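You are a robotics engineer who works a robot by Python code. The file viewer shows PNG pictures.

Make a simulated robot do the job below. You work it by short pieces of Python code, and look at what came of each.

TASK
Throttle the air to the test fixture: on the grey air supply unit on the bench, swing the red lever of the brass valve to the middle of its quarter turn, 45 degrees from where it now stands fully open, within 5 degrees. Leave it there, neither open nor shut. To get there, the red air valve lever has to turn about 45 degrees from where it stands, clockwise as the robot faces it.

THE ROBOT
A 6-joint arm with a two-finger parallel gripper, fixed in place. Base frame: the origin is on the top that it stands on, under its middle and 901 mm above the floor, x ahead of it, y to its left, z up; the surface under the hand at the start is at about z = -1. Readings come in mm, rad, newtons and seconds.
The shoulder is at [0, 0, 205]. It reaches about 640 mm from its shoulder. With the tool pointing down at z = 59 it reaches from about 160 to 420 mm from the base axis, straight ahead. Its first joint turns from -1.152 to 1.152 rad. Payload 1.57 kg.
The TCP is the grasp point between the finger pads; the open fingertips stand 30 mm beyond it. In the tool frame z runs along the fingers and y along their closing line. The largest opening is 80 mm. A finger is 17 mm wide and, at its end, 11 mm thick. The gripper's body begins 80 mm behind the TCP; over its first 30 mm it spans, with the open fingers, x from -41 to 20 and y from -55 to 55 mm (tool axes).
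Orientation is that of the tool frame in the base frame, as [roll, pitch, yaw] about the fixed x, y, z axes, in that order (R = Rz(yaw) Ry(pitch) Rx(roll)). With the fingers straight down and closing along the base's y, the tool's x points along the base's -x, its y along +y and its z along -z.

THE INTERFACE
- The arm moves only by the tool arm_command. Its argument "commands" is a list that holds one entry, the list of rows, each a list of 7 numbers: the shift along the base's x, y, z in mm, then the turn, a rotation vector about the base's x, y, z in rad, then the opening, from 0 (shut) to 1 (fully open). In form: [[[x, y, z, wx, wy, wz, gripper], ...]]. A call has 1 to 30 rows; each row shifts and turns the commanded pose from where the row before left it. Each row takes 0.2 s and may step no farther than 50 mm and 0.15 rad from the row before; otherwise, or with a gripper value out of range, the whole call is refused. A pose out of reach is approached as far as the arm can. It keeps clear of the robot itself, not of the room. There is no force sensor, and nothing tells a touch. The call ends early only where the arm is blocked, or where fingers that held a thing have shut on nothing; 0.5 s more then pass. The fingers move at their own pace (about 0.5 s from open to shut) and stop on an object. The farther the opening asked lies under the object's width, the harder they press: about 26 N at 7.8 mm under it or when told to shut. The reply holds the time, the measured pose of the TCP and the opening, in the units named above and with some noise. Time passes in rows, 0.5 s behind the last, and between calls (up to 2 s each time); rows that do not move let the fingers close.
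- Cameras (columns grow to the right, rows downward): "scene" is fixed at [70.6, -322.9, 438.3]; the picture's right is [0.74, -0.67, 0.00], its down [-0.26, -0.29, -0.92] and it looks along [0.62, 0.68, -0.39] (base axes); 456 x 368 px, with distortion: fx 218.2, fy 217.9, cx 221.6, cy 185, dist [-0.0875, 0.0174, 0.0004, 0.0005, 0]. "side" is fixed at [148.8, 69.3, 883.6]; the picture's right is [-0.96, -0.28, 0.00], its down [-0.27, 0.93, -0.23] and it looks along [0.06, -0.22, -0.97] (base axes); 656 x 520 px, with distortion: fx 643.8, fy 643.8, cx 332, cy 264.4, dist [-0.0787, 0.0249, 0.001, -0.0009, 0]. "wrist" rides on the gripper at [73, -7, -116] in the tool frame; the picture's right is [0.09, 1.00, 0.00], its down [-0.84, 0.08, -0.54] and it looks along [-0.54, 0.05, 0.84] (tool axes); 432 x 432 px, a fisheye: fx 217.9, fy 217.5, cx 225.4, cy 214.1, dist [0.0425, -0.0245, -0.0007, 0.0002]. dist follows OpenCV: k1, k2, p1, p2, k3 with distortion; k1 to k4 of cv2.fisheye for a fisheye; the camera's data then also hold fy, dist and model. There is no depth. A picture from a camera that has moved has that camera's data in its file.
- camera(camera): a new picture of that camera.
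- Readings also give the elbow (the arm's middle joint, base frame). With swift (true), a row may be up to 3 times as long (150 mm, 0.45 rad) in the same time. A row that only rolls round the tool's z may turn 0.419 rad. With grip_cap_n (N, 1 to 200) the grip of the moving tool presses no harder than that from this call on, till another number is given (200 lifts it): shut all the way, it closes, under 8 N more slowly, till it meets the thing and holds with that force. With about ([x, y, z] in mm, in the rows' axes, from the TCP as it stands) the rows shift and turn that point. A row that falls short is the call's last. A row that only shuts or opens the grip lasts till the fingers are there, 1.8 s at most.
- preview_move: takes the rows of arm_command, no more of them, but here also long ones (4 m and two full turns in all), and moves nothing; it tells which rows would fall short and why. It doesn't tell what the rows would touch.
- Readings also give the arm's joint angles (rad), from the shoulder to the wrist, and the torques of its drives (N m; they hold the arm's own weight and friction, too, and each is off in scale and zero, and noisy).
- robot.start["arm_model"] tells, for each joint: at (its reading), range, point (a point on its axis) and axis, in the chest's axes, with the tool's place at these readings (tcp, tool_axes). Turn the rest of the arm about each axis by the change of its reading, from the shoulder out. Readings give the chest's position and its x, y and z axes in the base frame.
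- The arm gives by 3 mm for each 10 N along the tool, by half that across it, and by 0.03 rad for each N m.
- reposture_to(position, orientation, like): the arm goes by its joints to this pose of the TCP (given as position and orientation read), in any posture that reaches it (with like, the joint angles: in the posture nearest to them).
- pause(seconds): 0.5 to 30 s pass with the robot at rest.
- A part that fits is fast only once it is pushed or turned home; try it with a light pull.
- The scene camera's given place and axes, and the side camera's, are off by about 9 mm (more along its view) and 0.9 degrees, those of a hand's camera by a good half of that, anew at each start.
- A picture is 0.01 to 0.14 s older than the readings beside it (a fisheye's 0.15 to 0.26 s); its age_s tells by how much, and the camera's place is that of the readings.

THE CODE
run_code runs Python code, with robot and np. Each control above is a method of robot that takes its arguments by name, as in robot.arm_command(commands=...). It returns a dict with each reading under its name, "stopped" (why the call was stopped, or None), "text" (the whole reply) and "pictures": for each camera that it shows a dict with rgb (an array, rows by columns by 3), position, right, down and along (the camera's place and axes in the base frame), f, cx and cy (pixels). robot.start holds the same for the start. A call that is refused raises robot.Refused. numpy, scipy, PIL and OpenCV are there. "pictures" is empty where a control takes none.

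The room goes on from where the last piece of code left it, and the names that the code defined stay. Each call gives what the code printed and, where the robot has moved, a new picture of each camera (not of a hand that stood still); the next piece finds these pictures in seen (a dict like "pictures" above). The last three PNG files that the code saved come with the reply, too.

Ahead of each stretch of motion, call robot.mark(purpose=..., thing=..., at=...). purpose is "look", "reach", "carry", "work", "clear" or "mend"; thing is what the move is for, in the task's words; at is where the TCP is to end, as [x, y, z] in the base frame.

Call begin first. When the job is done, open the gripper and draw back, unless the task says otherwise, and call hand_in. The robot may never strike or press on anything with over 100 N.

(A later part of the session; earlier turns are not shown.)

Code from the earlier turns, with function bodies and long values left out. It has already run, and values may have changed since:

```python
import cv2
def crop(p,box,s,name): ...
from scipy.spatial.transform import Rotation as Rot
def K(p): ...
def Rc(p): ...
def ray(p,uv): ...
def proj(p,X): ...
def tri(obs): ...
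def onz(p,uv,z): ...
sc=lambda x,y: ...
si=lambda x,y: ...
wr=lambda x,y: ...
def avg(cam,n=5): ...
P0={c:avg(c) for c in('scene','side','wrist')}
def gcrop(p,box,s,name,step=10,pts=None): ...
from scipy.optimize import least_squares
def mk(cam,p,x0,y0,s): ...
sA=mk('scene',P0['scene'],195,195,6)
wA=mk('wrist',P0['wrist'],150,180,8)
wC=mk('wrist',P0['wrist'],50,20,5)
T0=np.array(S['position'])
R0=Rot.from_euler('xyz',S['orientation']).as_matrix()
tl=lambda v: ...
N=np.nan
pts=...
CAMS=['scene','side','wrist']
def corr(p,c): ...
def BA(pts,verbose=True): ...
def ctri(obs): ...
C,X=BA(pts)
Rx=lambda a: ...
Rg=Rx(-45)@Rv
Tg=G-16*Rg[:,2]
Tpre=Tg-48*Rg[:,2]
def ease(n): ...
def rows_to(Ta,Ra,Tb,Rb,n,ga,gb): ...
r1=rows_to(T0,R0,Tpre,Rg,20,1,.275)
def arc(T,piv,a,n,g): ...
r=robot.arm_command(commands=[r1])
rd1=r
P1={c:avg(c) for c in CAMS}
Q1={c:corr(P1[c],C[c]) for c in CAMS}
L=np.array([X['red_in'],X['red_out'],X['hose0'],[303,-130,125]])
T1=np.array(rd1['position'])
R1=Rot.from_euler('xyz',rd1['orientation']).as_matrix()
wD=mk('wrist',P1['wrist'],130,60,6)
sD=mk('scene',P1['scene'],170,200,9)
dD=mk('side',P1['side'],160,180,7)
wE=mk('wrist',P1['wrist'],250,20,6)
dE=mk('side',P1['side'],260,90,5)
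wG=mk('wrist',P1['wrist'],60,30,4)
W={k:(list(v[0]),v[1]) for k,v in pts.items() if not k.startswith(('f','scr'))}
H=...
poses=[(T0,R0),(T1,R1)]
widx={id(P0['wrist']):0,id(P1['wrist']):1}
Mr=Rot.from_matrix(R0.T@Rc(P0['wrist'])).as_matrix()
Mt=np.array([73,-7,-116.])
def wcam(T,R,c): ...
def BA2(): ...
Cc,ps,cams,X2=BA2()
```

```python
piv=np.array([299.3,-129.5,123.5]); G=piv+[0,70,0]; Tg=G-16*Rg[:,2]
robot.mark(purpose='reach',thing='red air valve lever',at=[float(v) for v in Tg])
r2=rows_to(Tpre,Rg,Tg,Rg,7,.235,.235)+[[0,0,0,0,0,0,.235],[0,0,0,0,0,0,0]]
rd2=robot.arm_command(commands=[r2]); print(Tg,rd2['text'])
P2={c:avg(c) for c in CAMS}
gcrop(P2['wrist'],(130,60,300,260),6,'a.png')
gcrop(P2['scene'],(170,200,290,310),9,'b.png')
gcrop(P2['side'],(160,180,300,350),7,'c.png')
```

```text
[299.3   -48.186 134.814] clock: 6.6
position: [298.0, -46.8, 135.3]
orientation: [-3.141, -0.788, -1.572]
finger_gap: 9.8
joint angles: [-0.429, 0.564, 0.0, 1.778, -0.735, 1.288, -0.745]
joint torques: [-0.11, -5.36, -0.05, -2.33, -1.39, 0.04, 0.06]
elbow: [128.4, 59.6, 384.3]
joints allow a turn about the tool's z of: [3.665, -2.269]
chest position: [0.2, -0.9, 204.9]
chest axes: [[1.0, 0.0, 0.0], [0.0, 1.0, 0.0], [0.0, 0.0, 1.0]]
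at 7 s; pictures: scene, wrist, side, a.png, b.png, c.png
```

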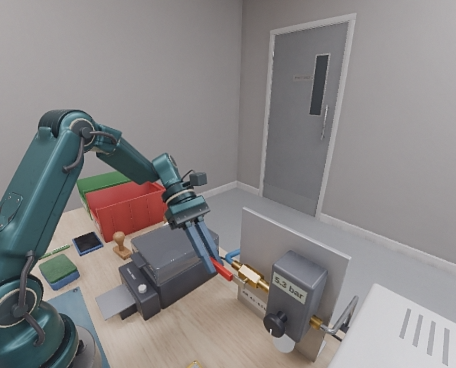

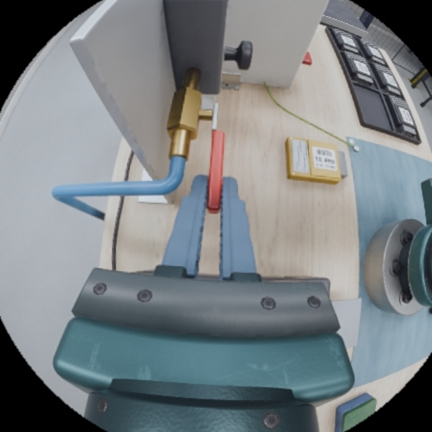

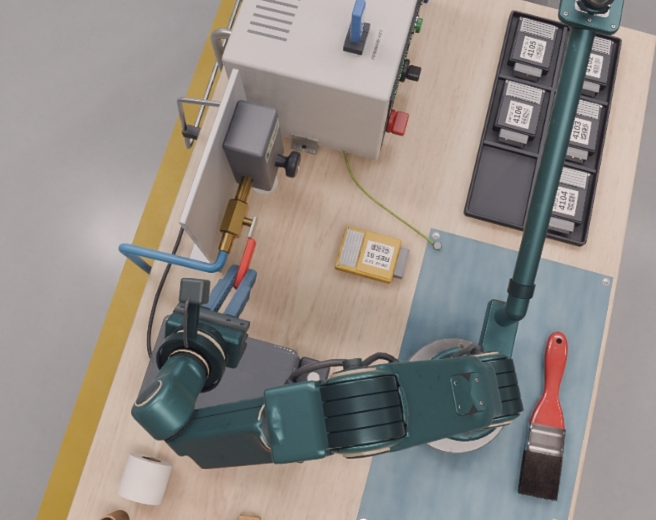

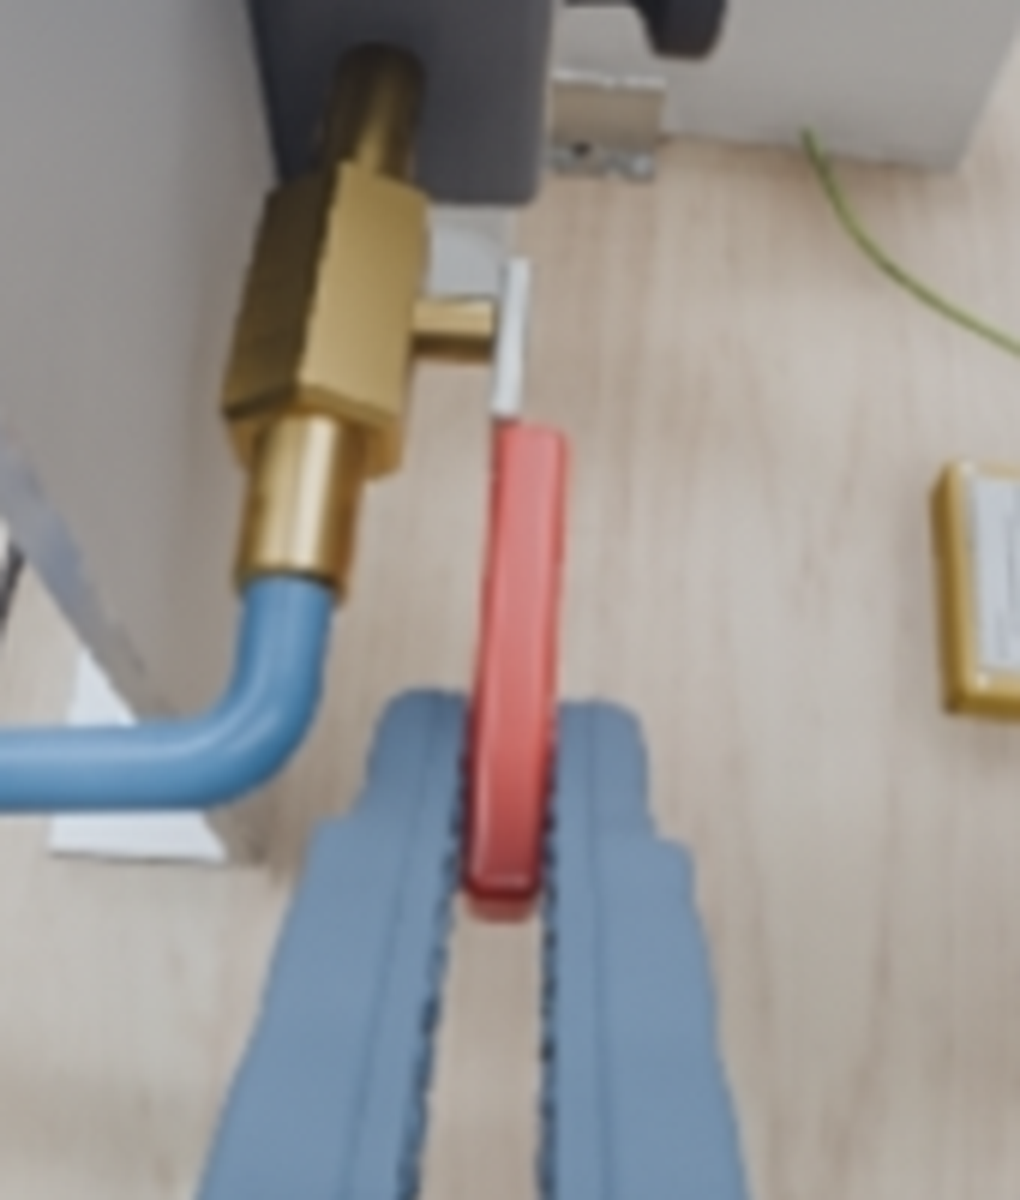

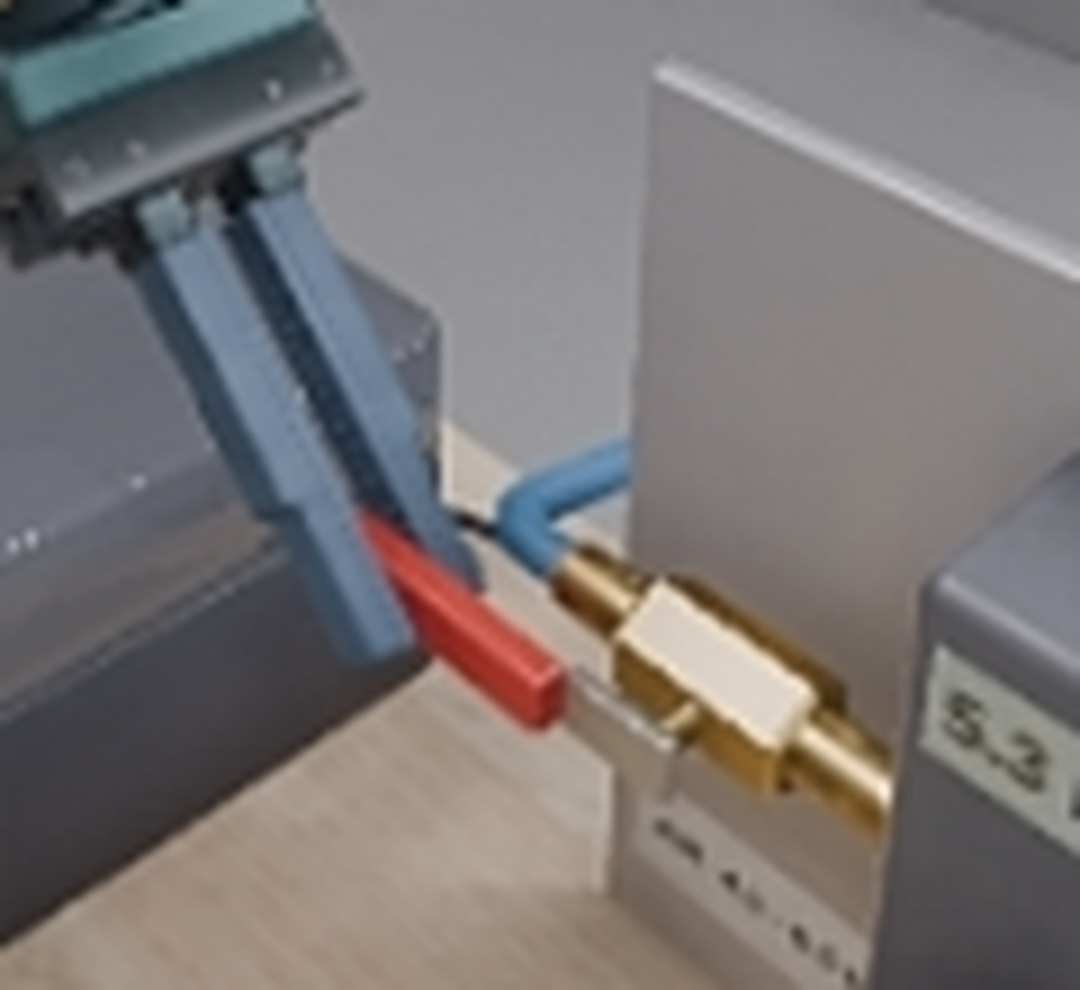

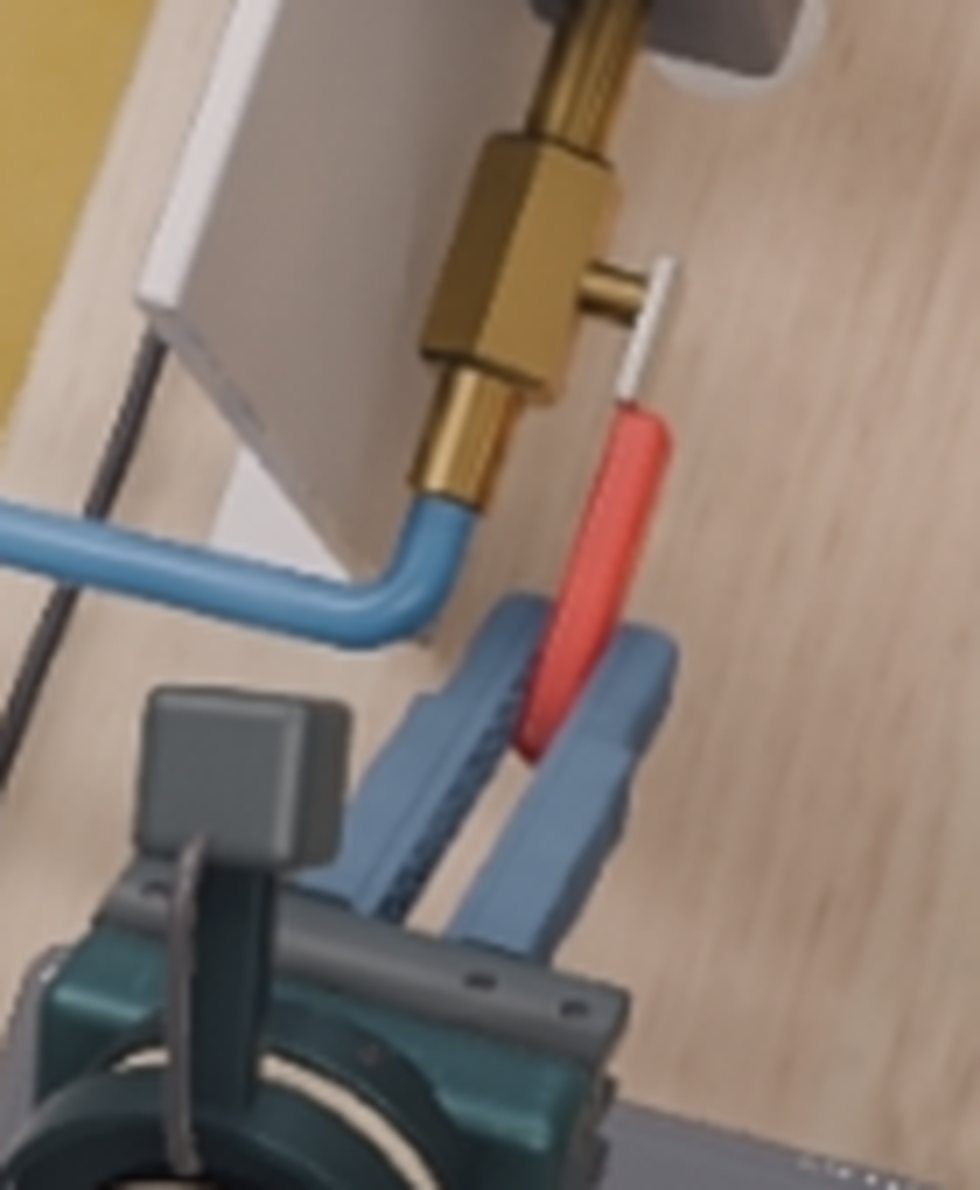

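```python
Te=piv+Rx(45)@(Tg-piv)
robot.mark(purpose='work',thing='red air valve lever',at=[float(v) for v in Te])
rd3=robot.arm_command(commands=[arc(Tg,piv,45,14,0)]); print(Te,rd3['text'])
P3={c:avg(c) for c in CAMS}
pv=np.array([298.6,-129.2,123.5])
def box(a):
    v=[[x,y,z] for x in(-4.5,4.5) for y in(21,83) for z in(-7.5,7.5)]
    return pv+np.array(v)@Rx(a).T
gcrop(P3['wrist'],(130,60,300,260),6,'a.png')
gcrop(P3['scene'],(170,200,290,310),9,'b.png',pts=proj(cams['scene'],box(45)))
gcrop(P3['side'],(160,180,300,350),7,'c.png',pts=proj(cams['side'],box(45)))
```

```text
[299.3   -80.003 188.997] clock: 9.8
position: [298.2, -79.5, 189.1]
orientation: [3.141, 0.003, -1.569]
finger_gap: 9.8
joint angles: [0.131, 0.407, 0.0, 1.288, 0.002, 1.447, -1.703]
joint torques: [0.43, -4.38, -0.07, -3.57, -0.71, -0.84, -0.11]
elbow: [110.5, -12.2, 404.9]
joints allow a turn about the tool's z of: [4.712, -1.222]
chest position: [0.2, -0.9, 204.9]
chest axes: [[1.0, 0.0, 0.0], [0.0, 1.0, 0.0], [0.0, 0.0, 1.0]]
at 10 s; pictures: scene, wrist, side, a.png, b.png, c.png
```

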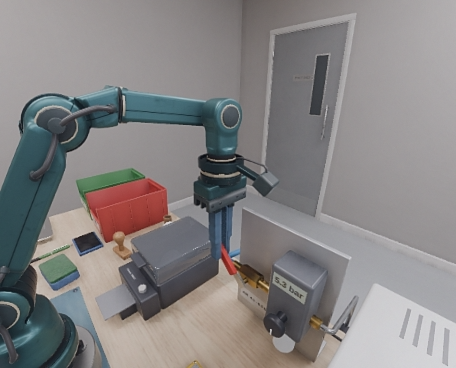

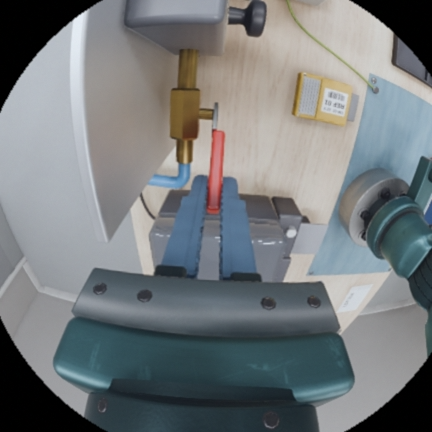

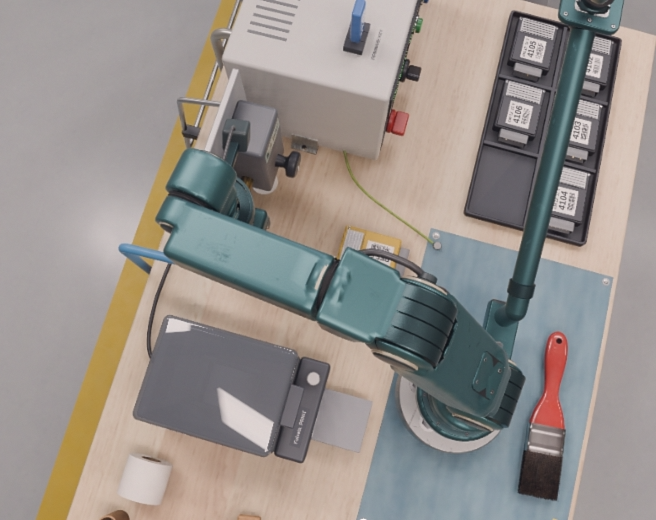

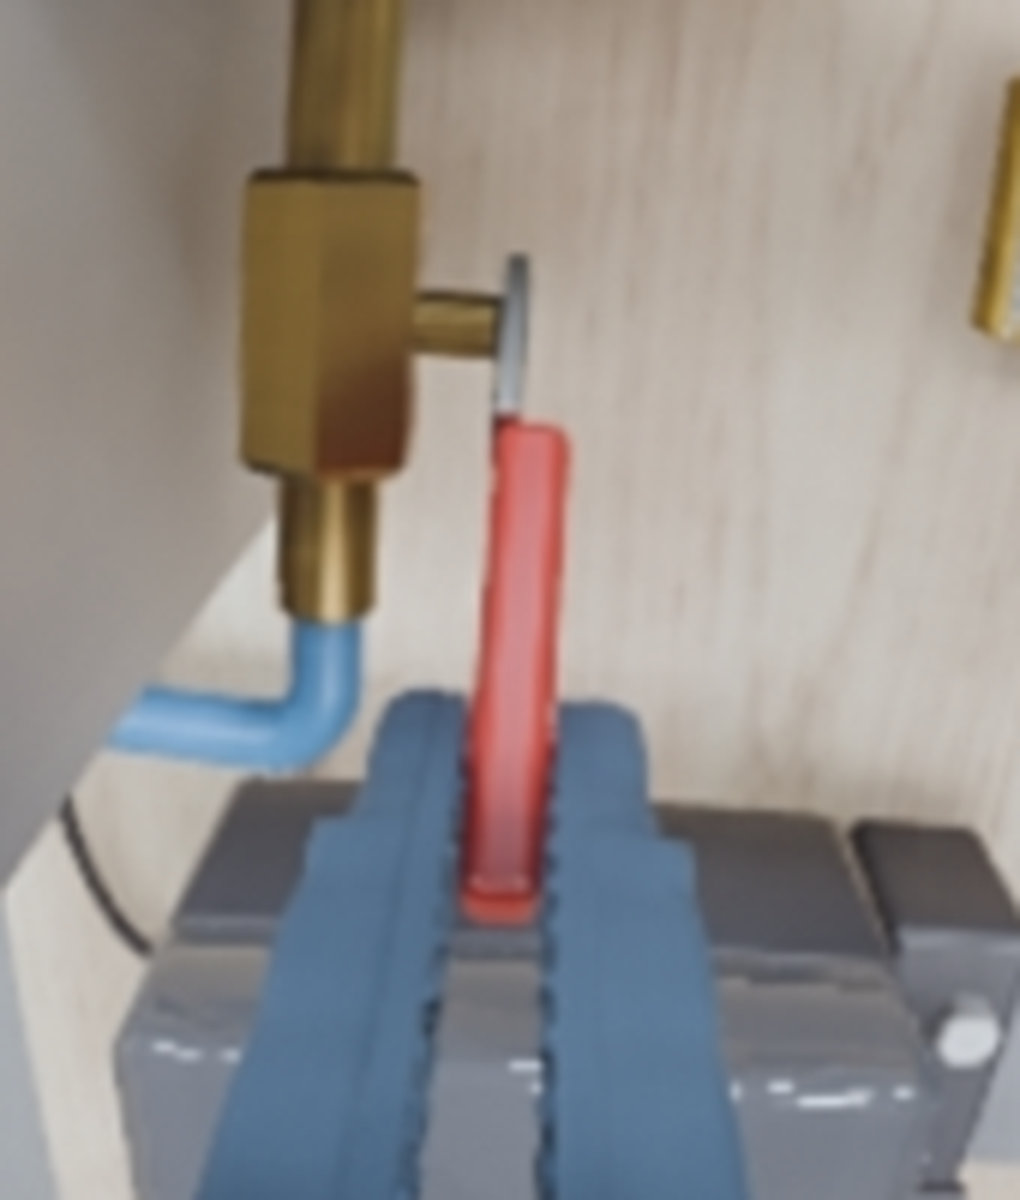

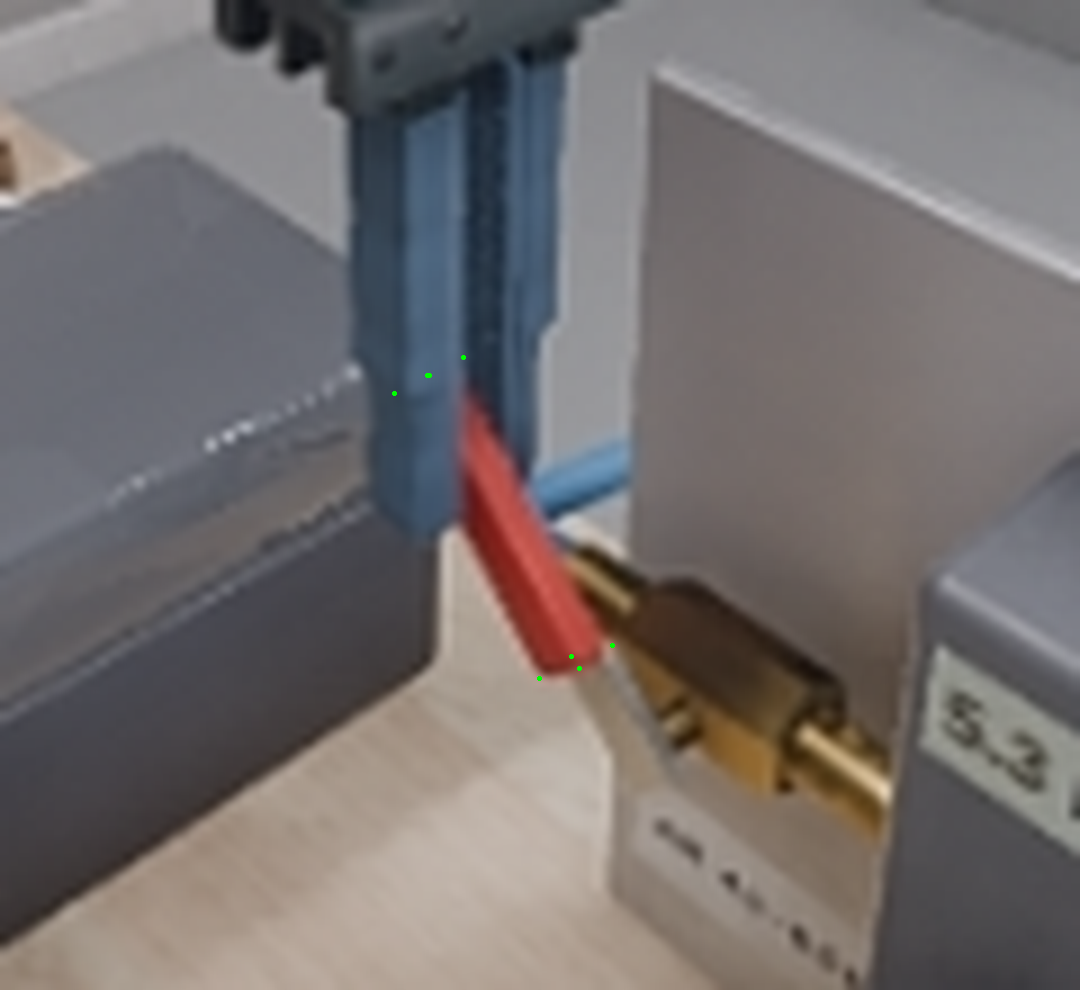

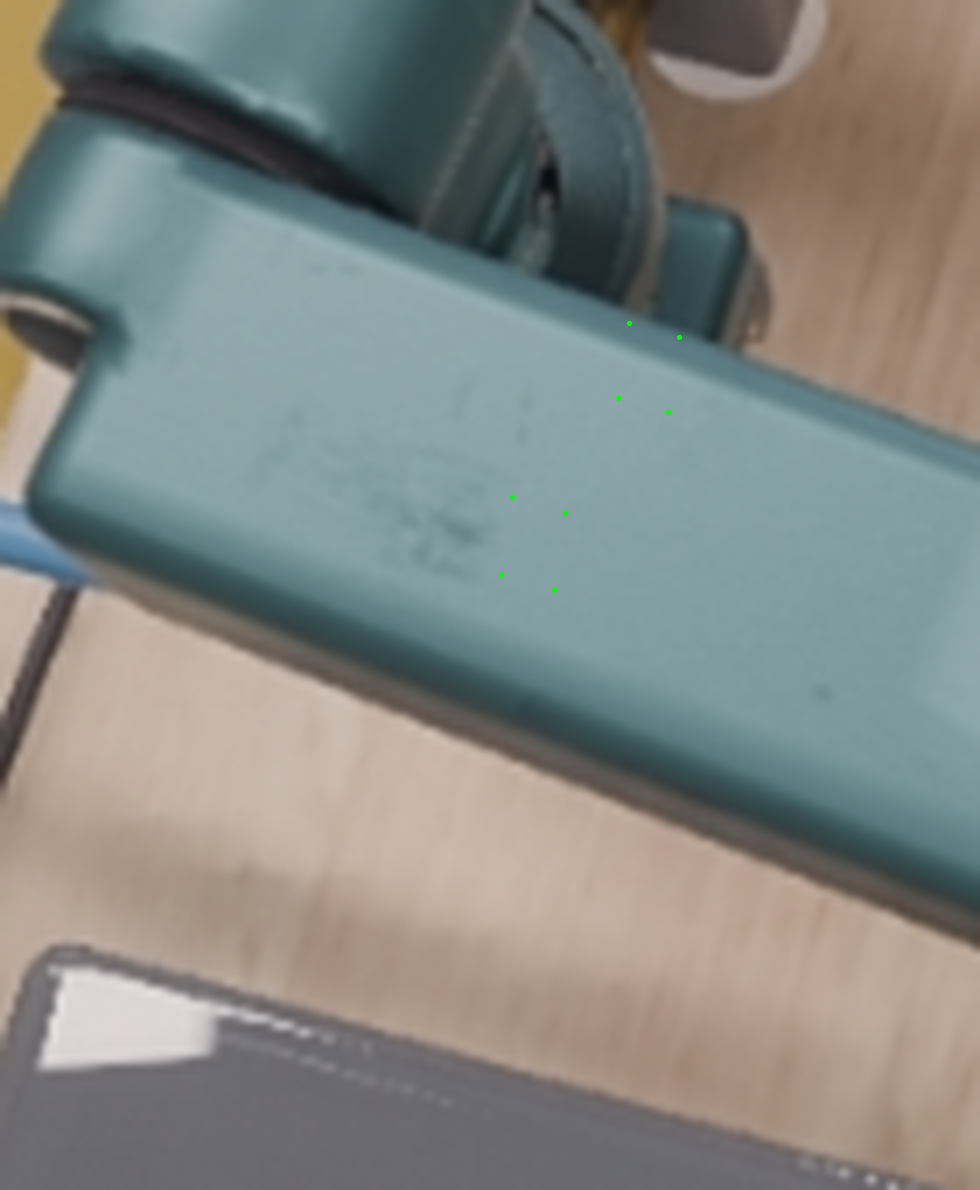

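```python
Tf=Te+[-85,0,95]
robot.mark(purpose='clear',thing='red air valve lever',at=[float(v) for v in Tf])
s=ease(10)[:,None]
B=(1-s)**3*Te+3*(1-s)**2*s*(Te+[0,0,55])+3*(1-s)*s**2*(Te+[0,0,85])+s**3*Tf
rows=[[0,0,0,0,0,0,.4],[0,0,0,0,0,0,.4]]+[[*map(float,d),0,0,0,.4] for d in np.diff(B,axis=0)]
rd4=robot.arm_command(commands=[rows]); print(rd4['text'])
P4={c:avg(c) for c in CAMS}
# silhouette fit of the red grip, before and after
def red(p):
    a=np.asarray(p['rgb'],float);return np.clip(((a[...,0]-a[...,1])-25)/60,0,1)*((a[...,1]-a[...,2])<28)
def sil(cam,a,shape,roi):
    u=proj(cam,box(a));x0,y0,x1,y1=roi;m=np.zeros(((y1-y0)*8,(x1-x0)*8),np.uint8)
    cv2.fillConvexPoly(m,cv2.convexHull(np.round((u+.5-[x0,y0])*8).astype(np.int32)),255)
    return cv2.resize(m,(x1-x0,y1-y0),interpolation=cv2.INTER_AREA)/255
for c,roi in(('scene',(195,230,250,290)),('side',(220,210,270,300))):
    for nm,PP in(('before',P1),('after',P4)):
        m=red(PP[c])[roi[1]:roi[3],roi[0]:roi[2]];A=np.arange(-10,70,.25)
        print(c,nm,A[np.argmin([((sil(cams[c],a,None,roi)-m)**2).sum() for a in A])])
w4=wcam(np.array(rd4['position']),Rot.from_euler('xyz',rd4['orientation']).as_matrix(),Cc[2])
gcrop(P4['wrist'],(90,60,260,260),6,'a.png',pts=proj(w4,box(45)))
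gcrop(P4['scene'],(190,200,340,368),6,'b.png',pts=proj(cams['scene'],box(45)))
gcrop(P4['side'],(160,180,300,350),7,'c.png',pts=proj(cams['side'],box(45)))
```

```text
clock: 13.0
position: [215.2, -79.8, 284.6]
orientation: [3.141, 0.003, -1.569]
finger_gap: 31.9
joint angles: [0.18, 0.089, 0.0, 1.23, 0.002, 1.822, -1.752]
joint torques: [0.02, -2.64, -0.03, -2.48, -0.46, 0.12, -0.05]
elbow: [43.9, -8.5, 429.4]
joints allow a turn about the tool's z of: [4.712, -1.222]
chest position: [0.2, -0.9, 204.9]
chest axes: [[1.0, 0.0, 0.0], [0.0, 1.0, 0.0], [0.0, 0.0, 1.0]]
scene before -0.75
scene after 42.75
side before 1.0
side after 44.25
at 13 s; pictures: scene, wrist, side, a.png, b.png, c.png
```

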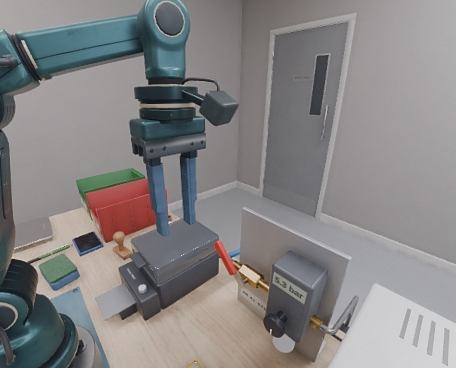

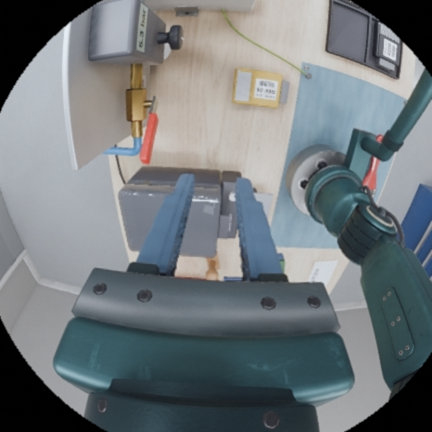

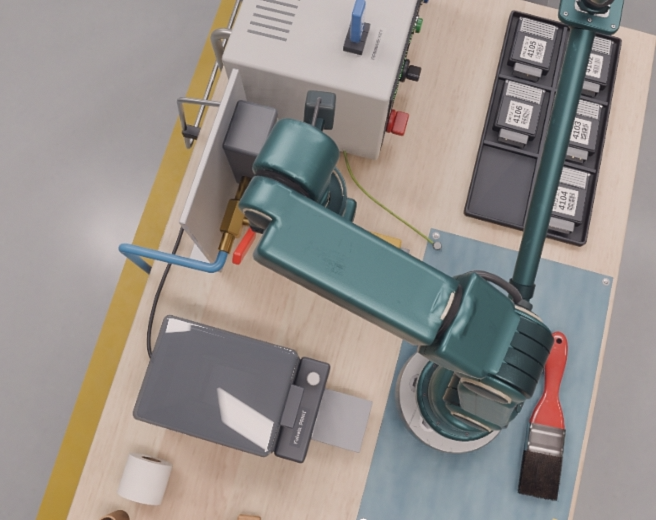

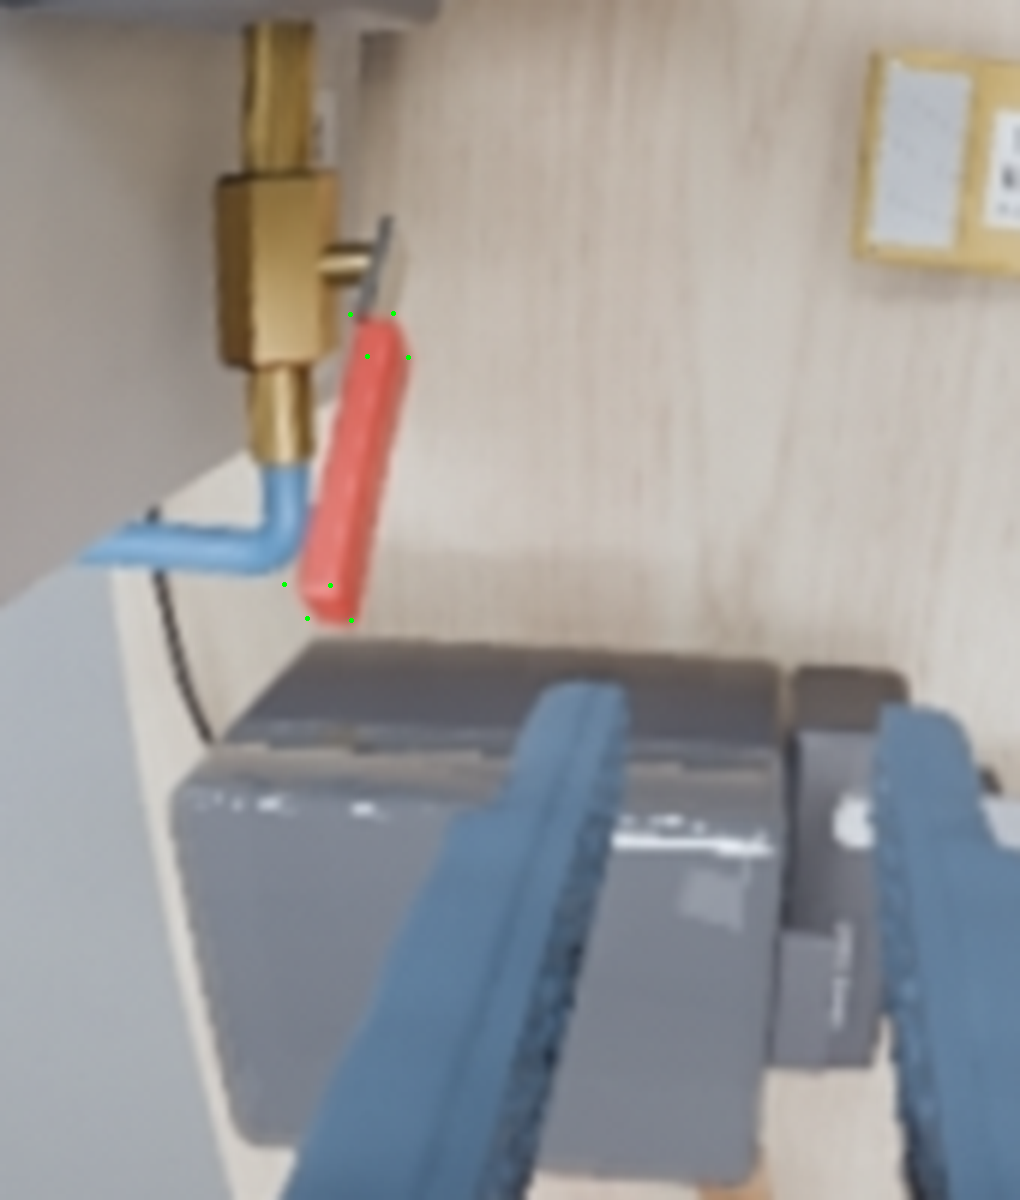

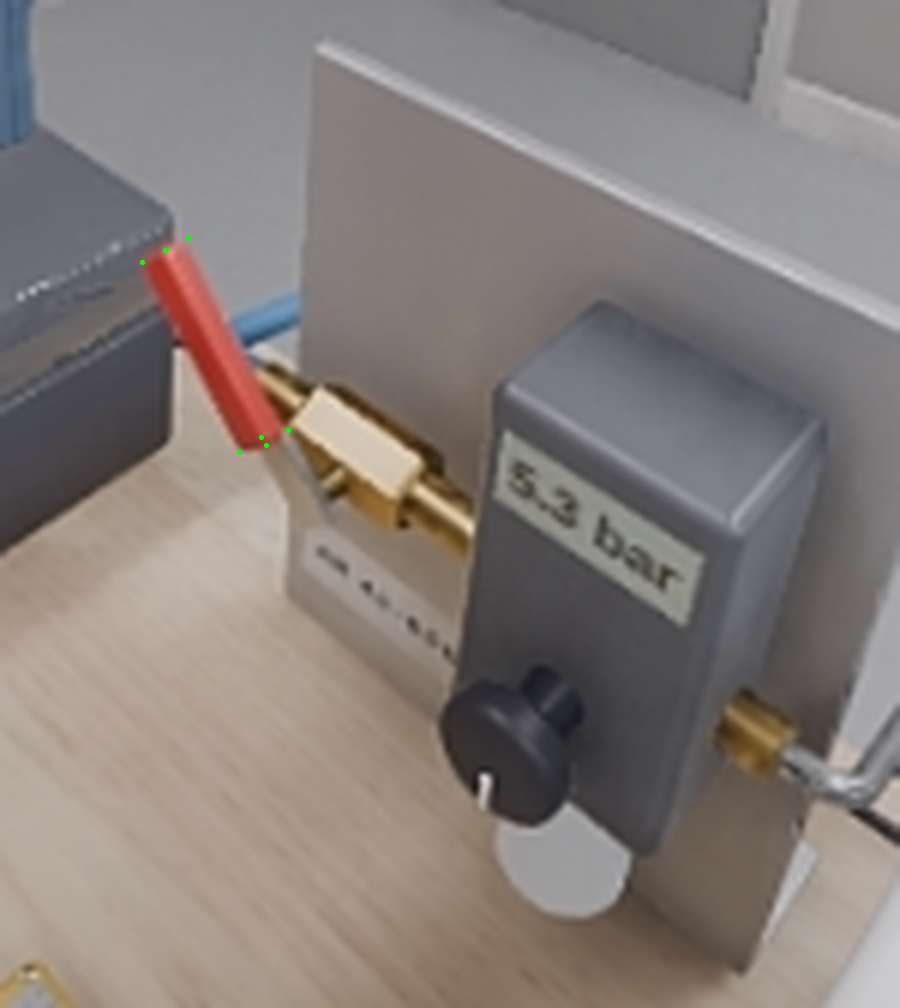

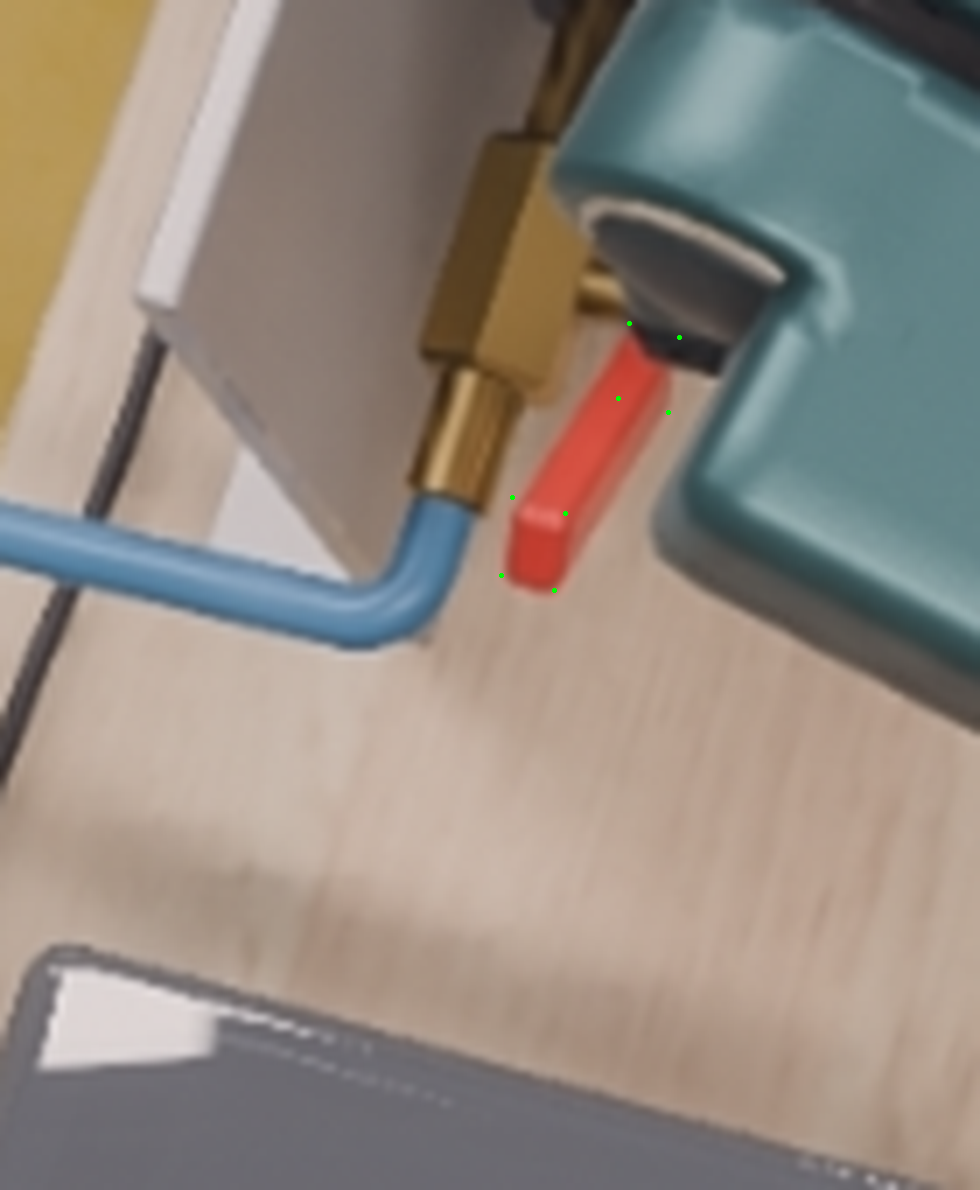

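Request:
hand_in()

```text
Handed in.
```

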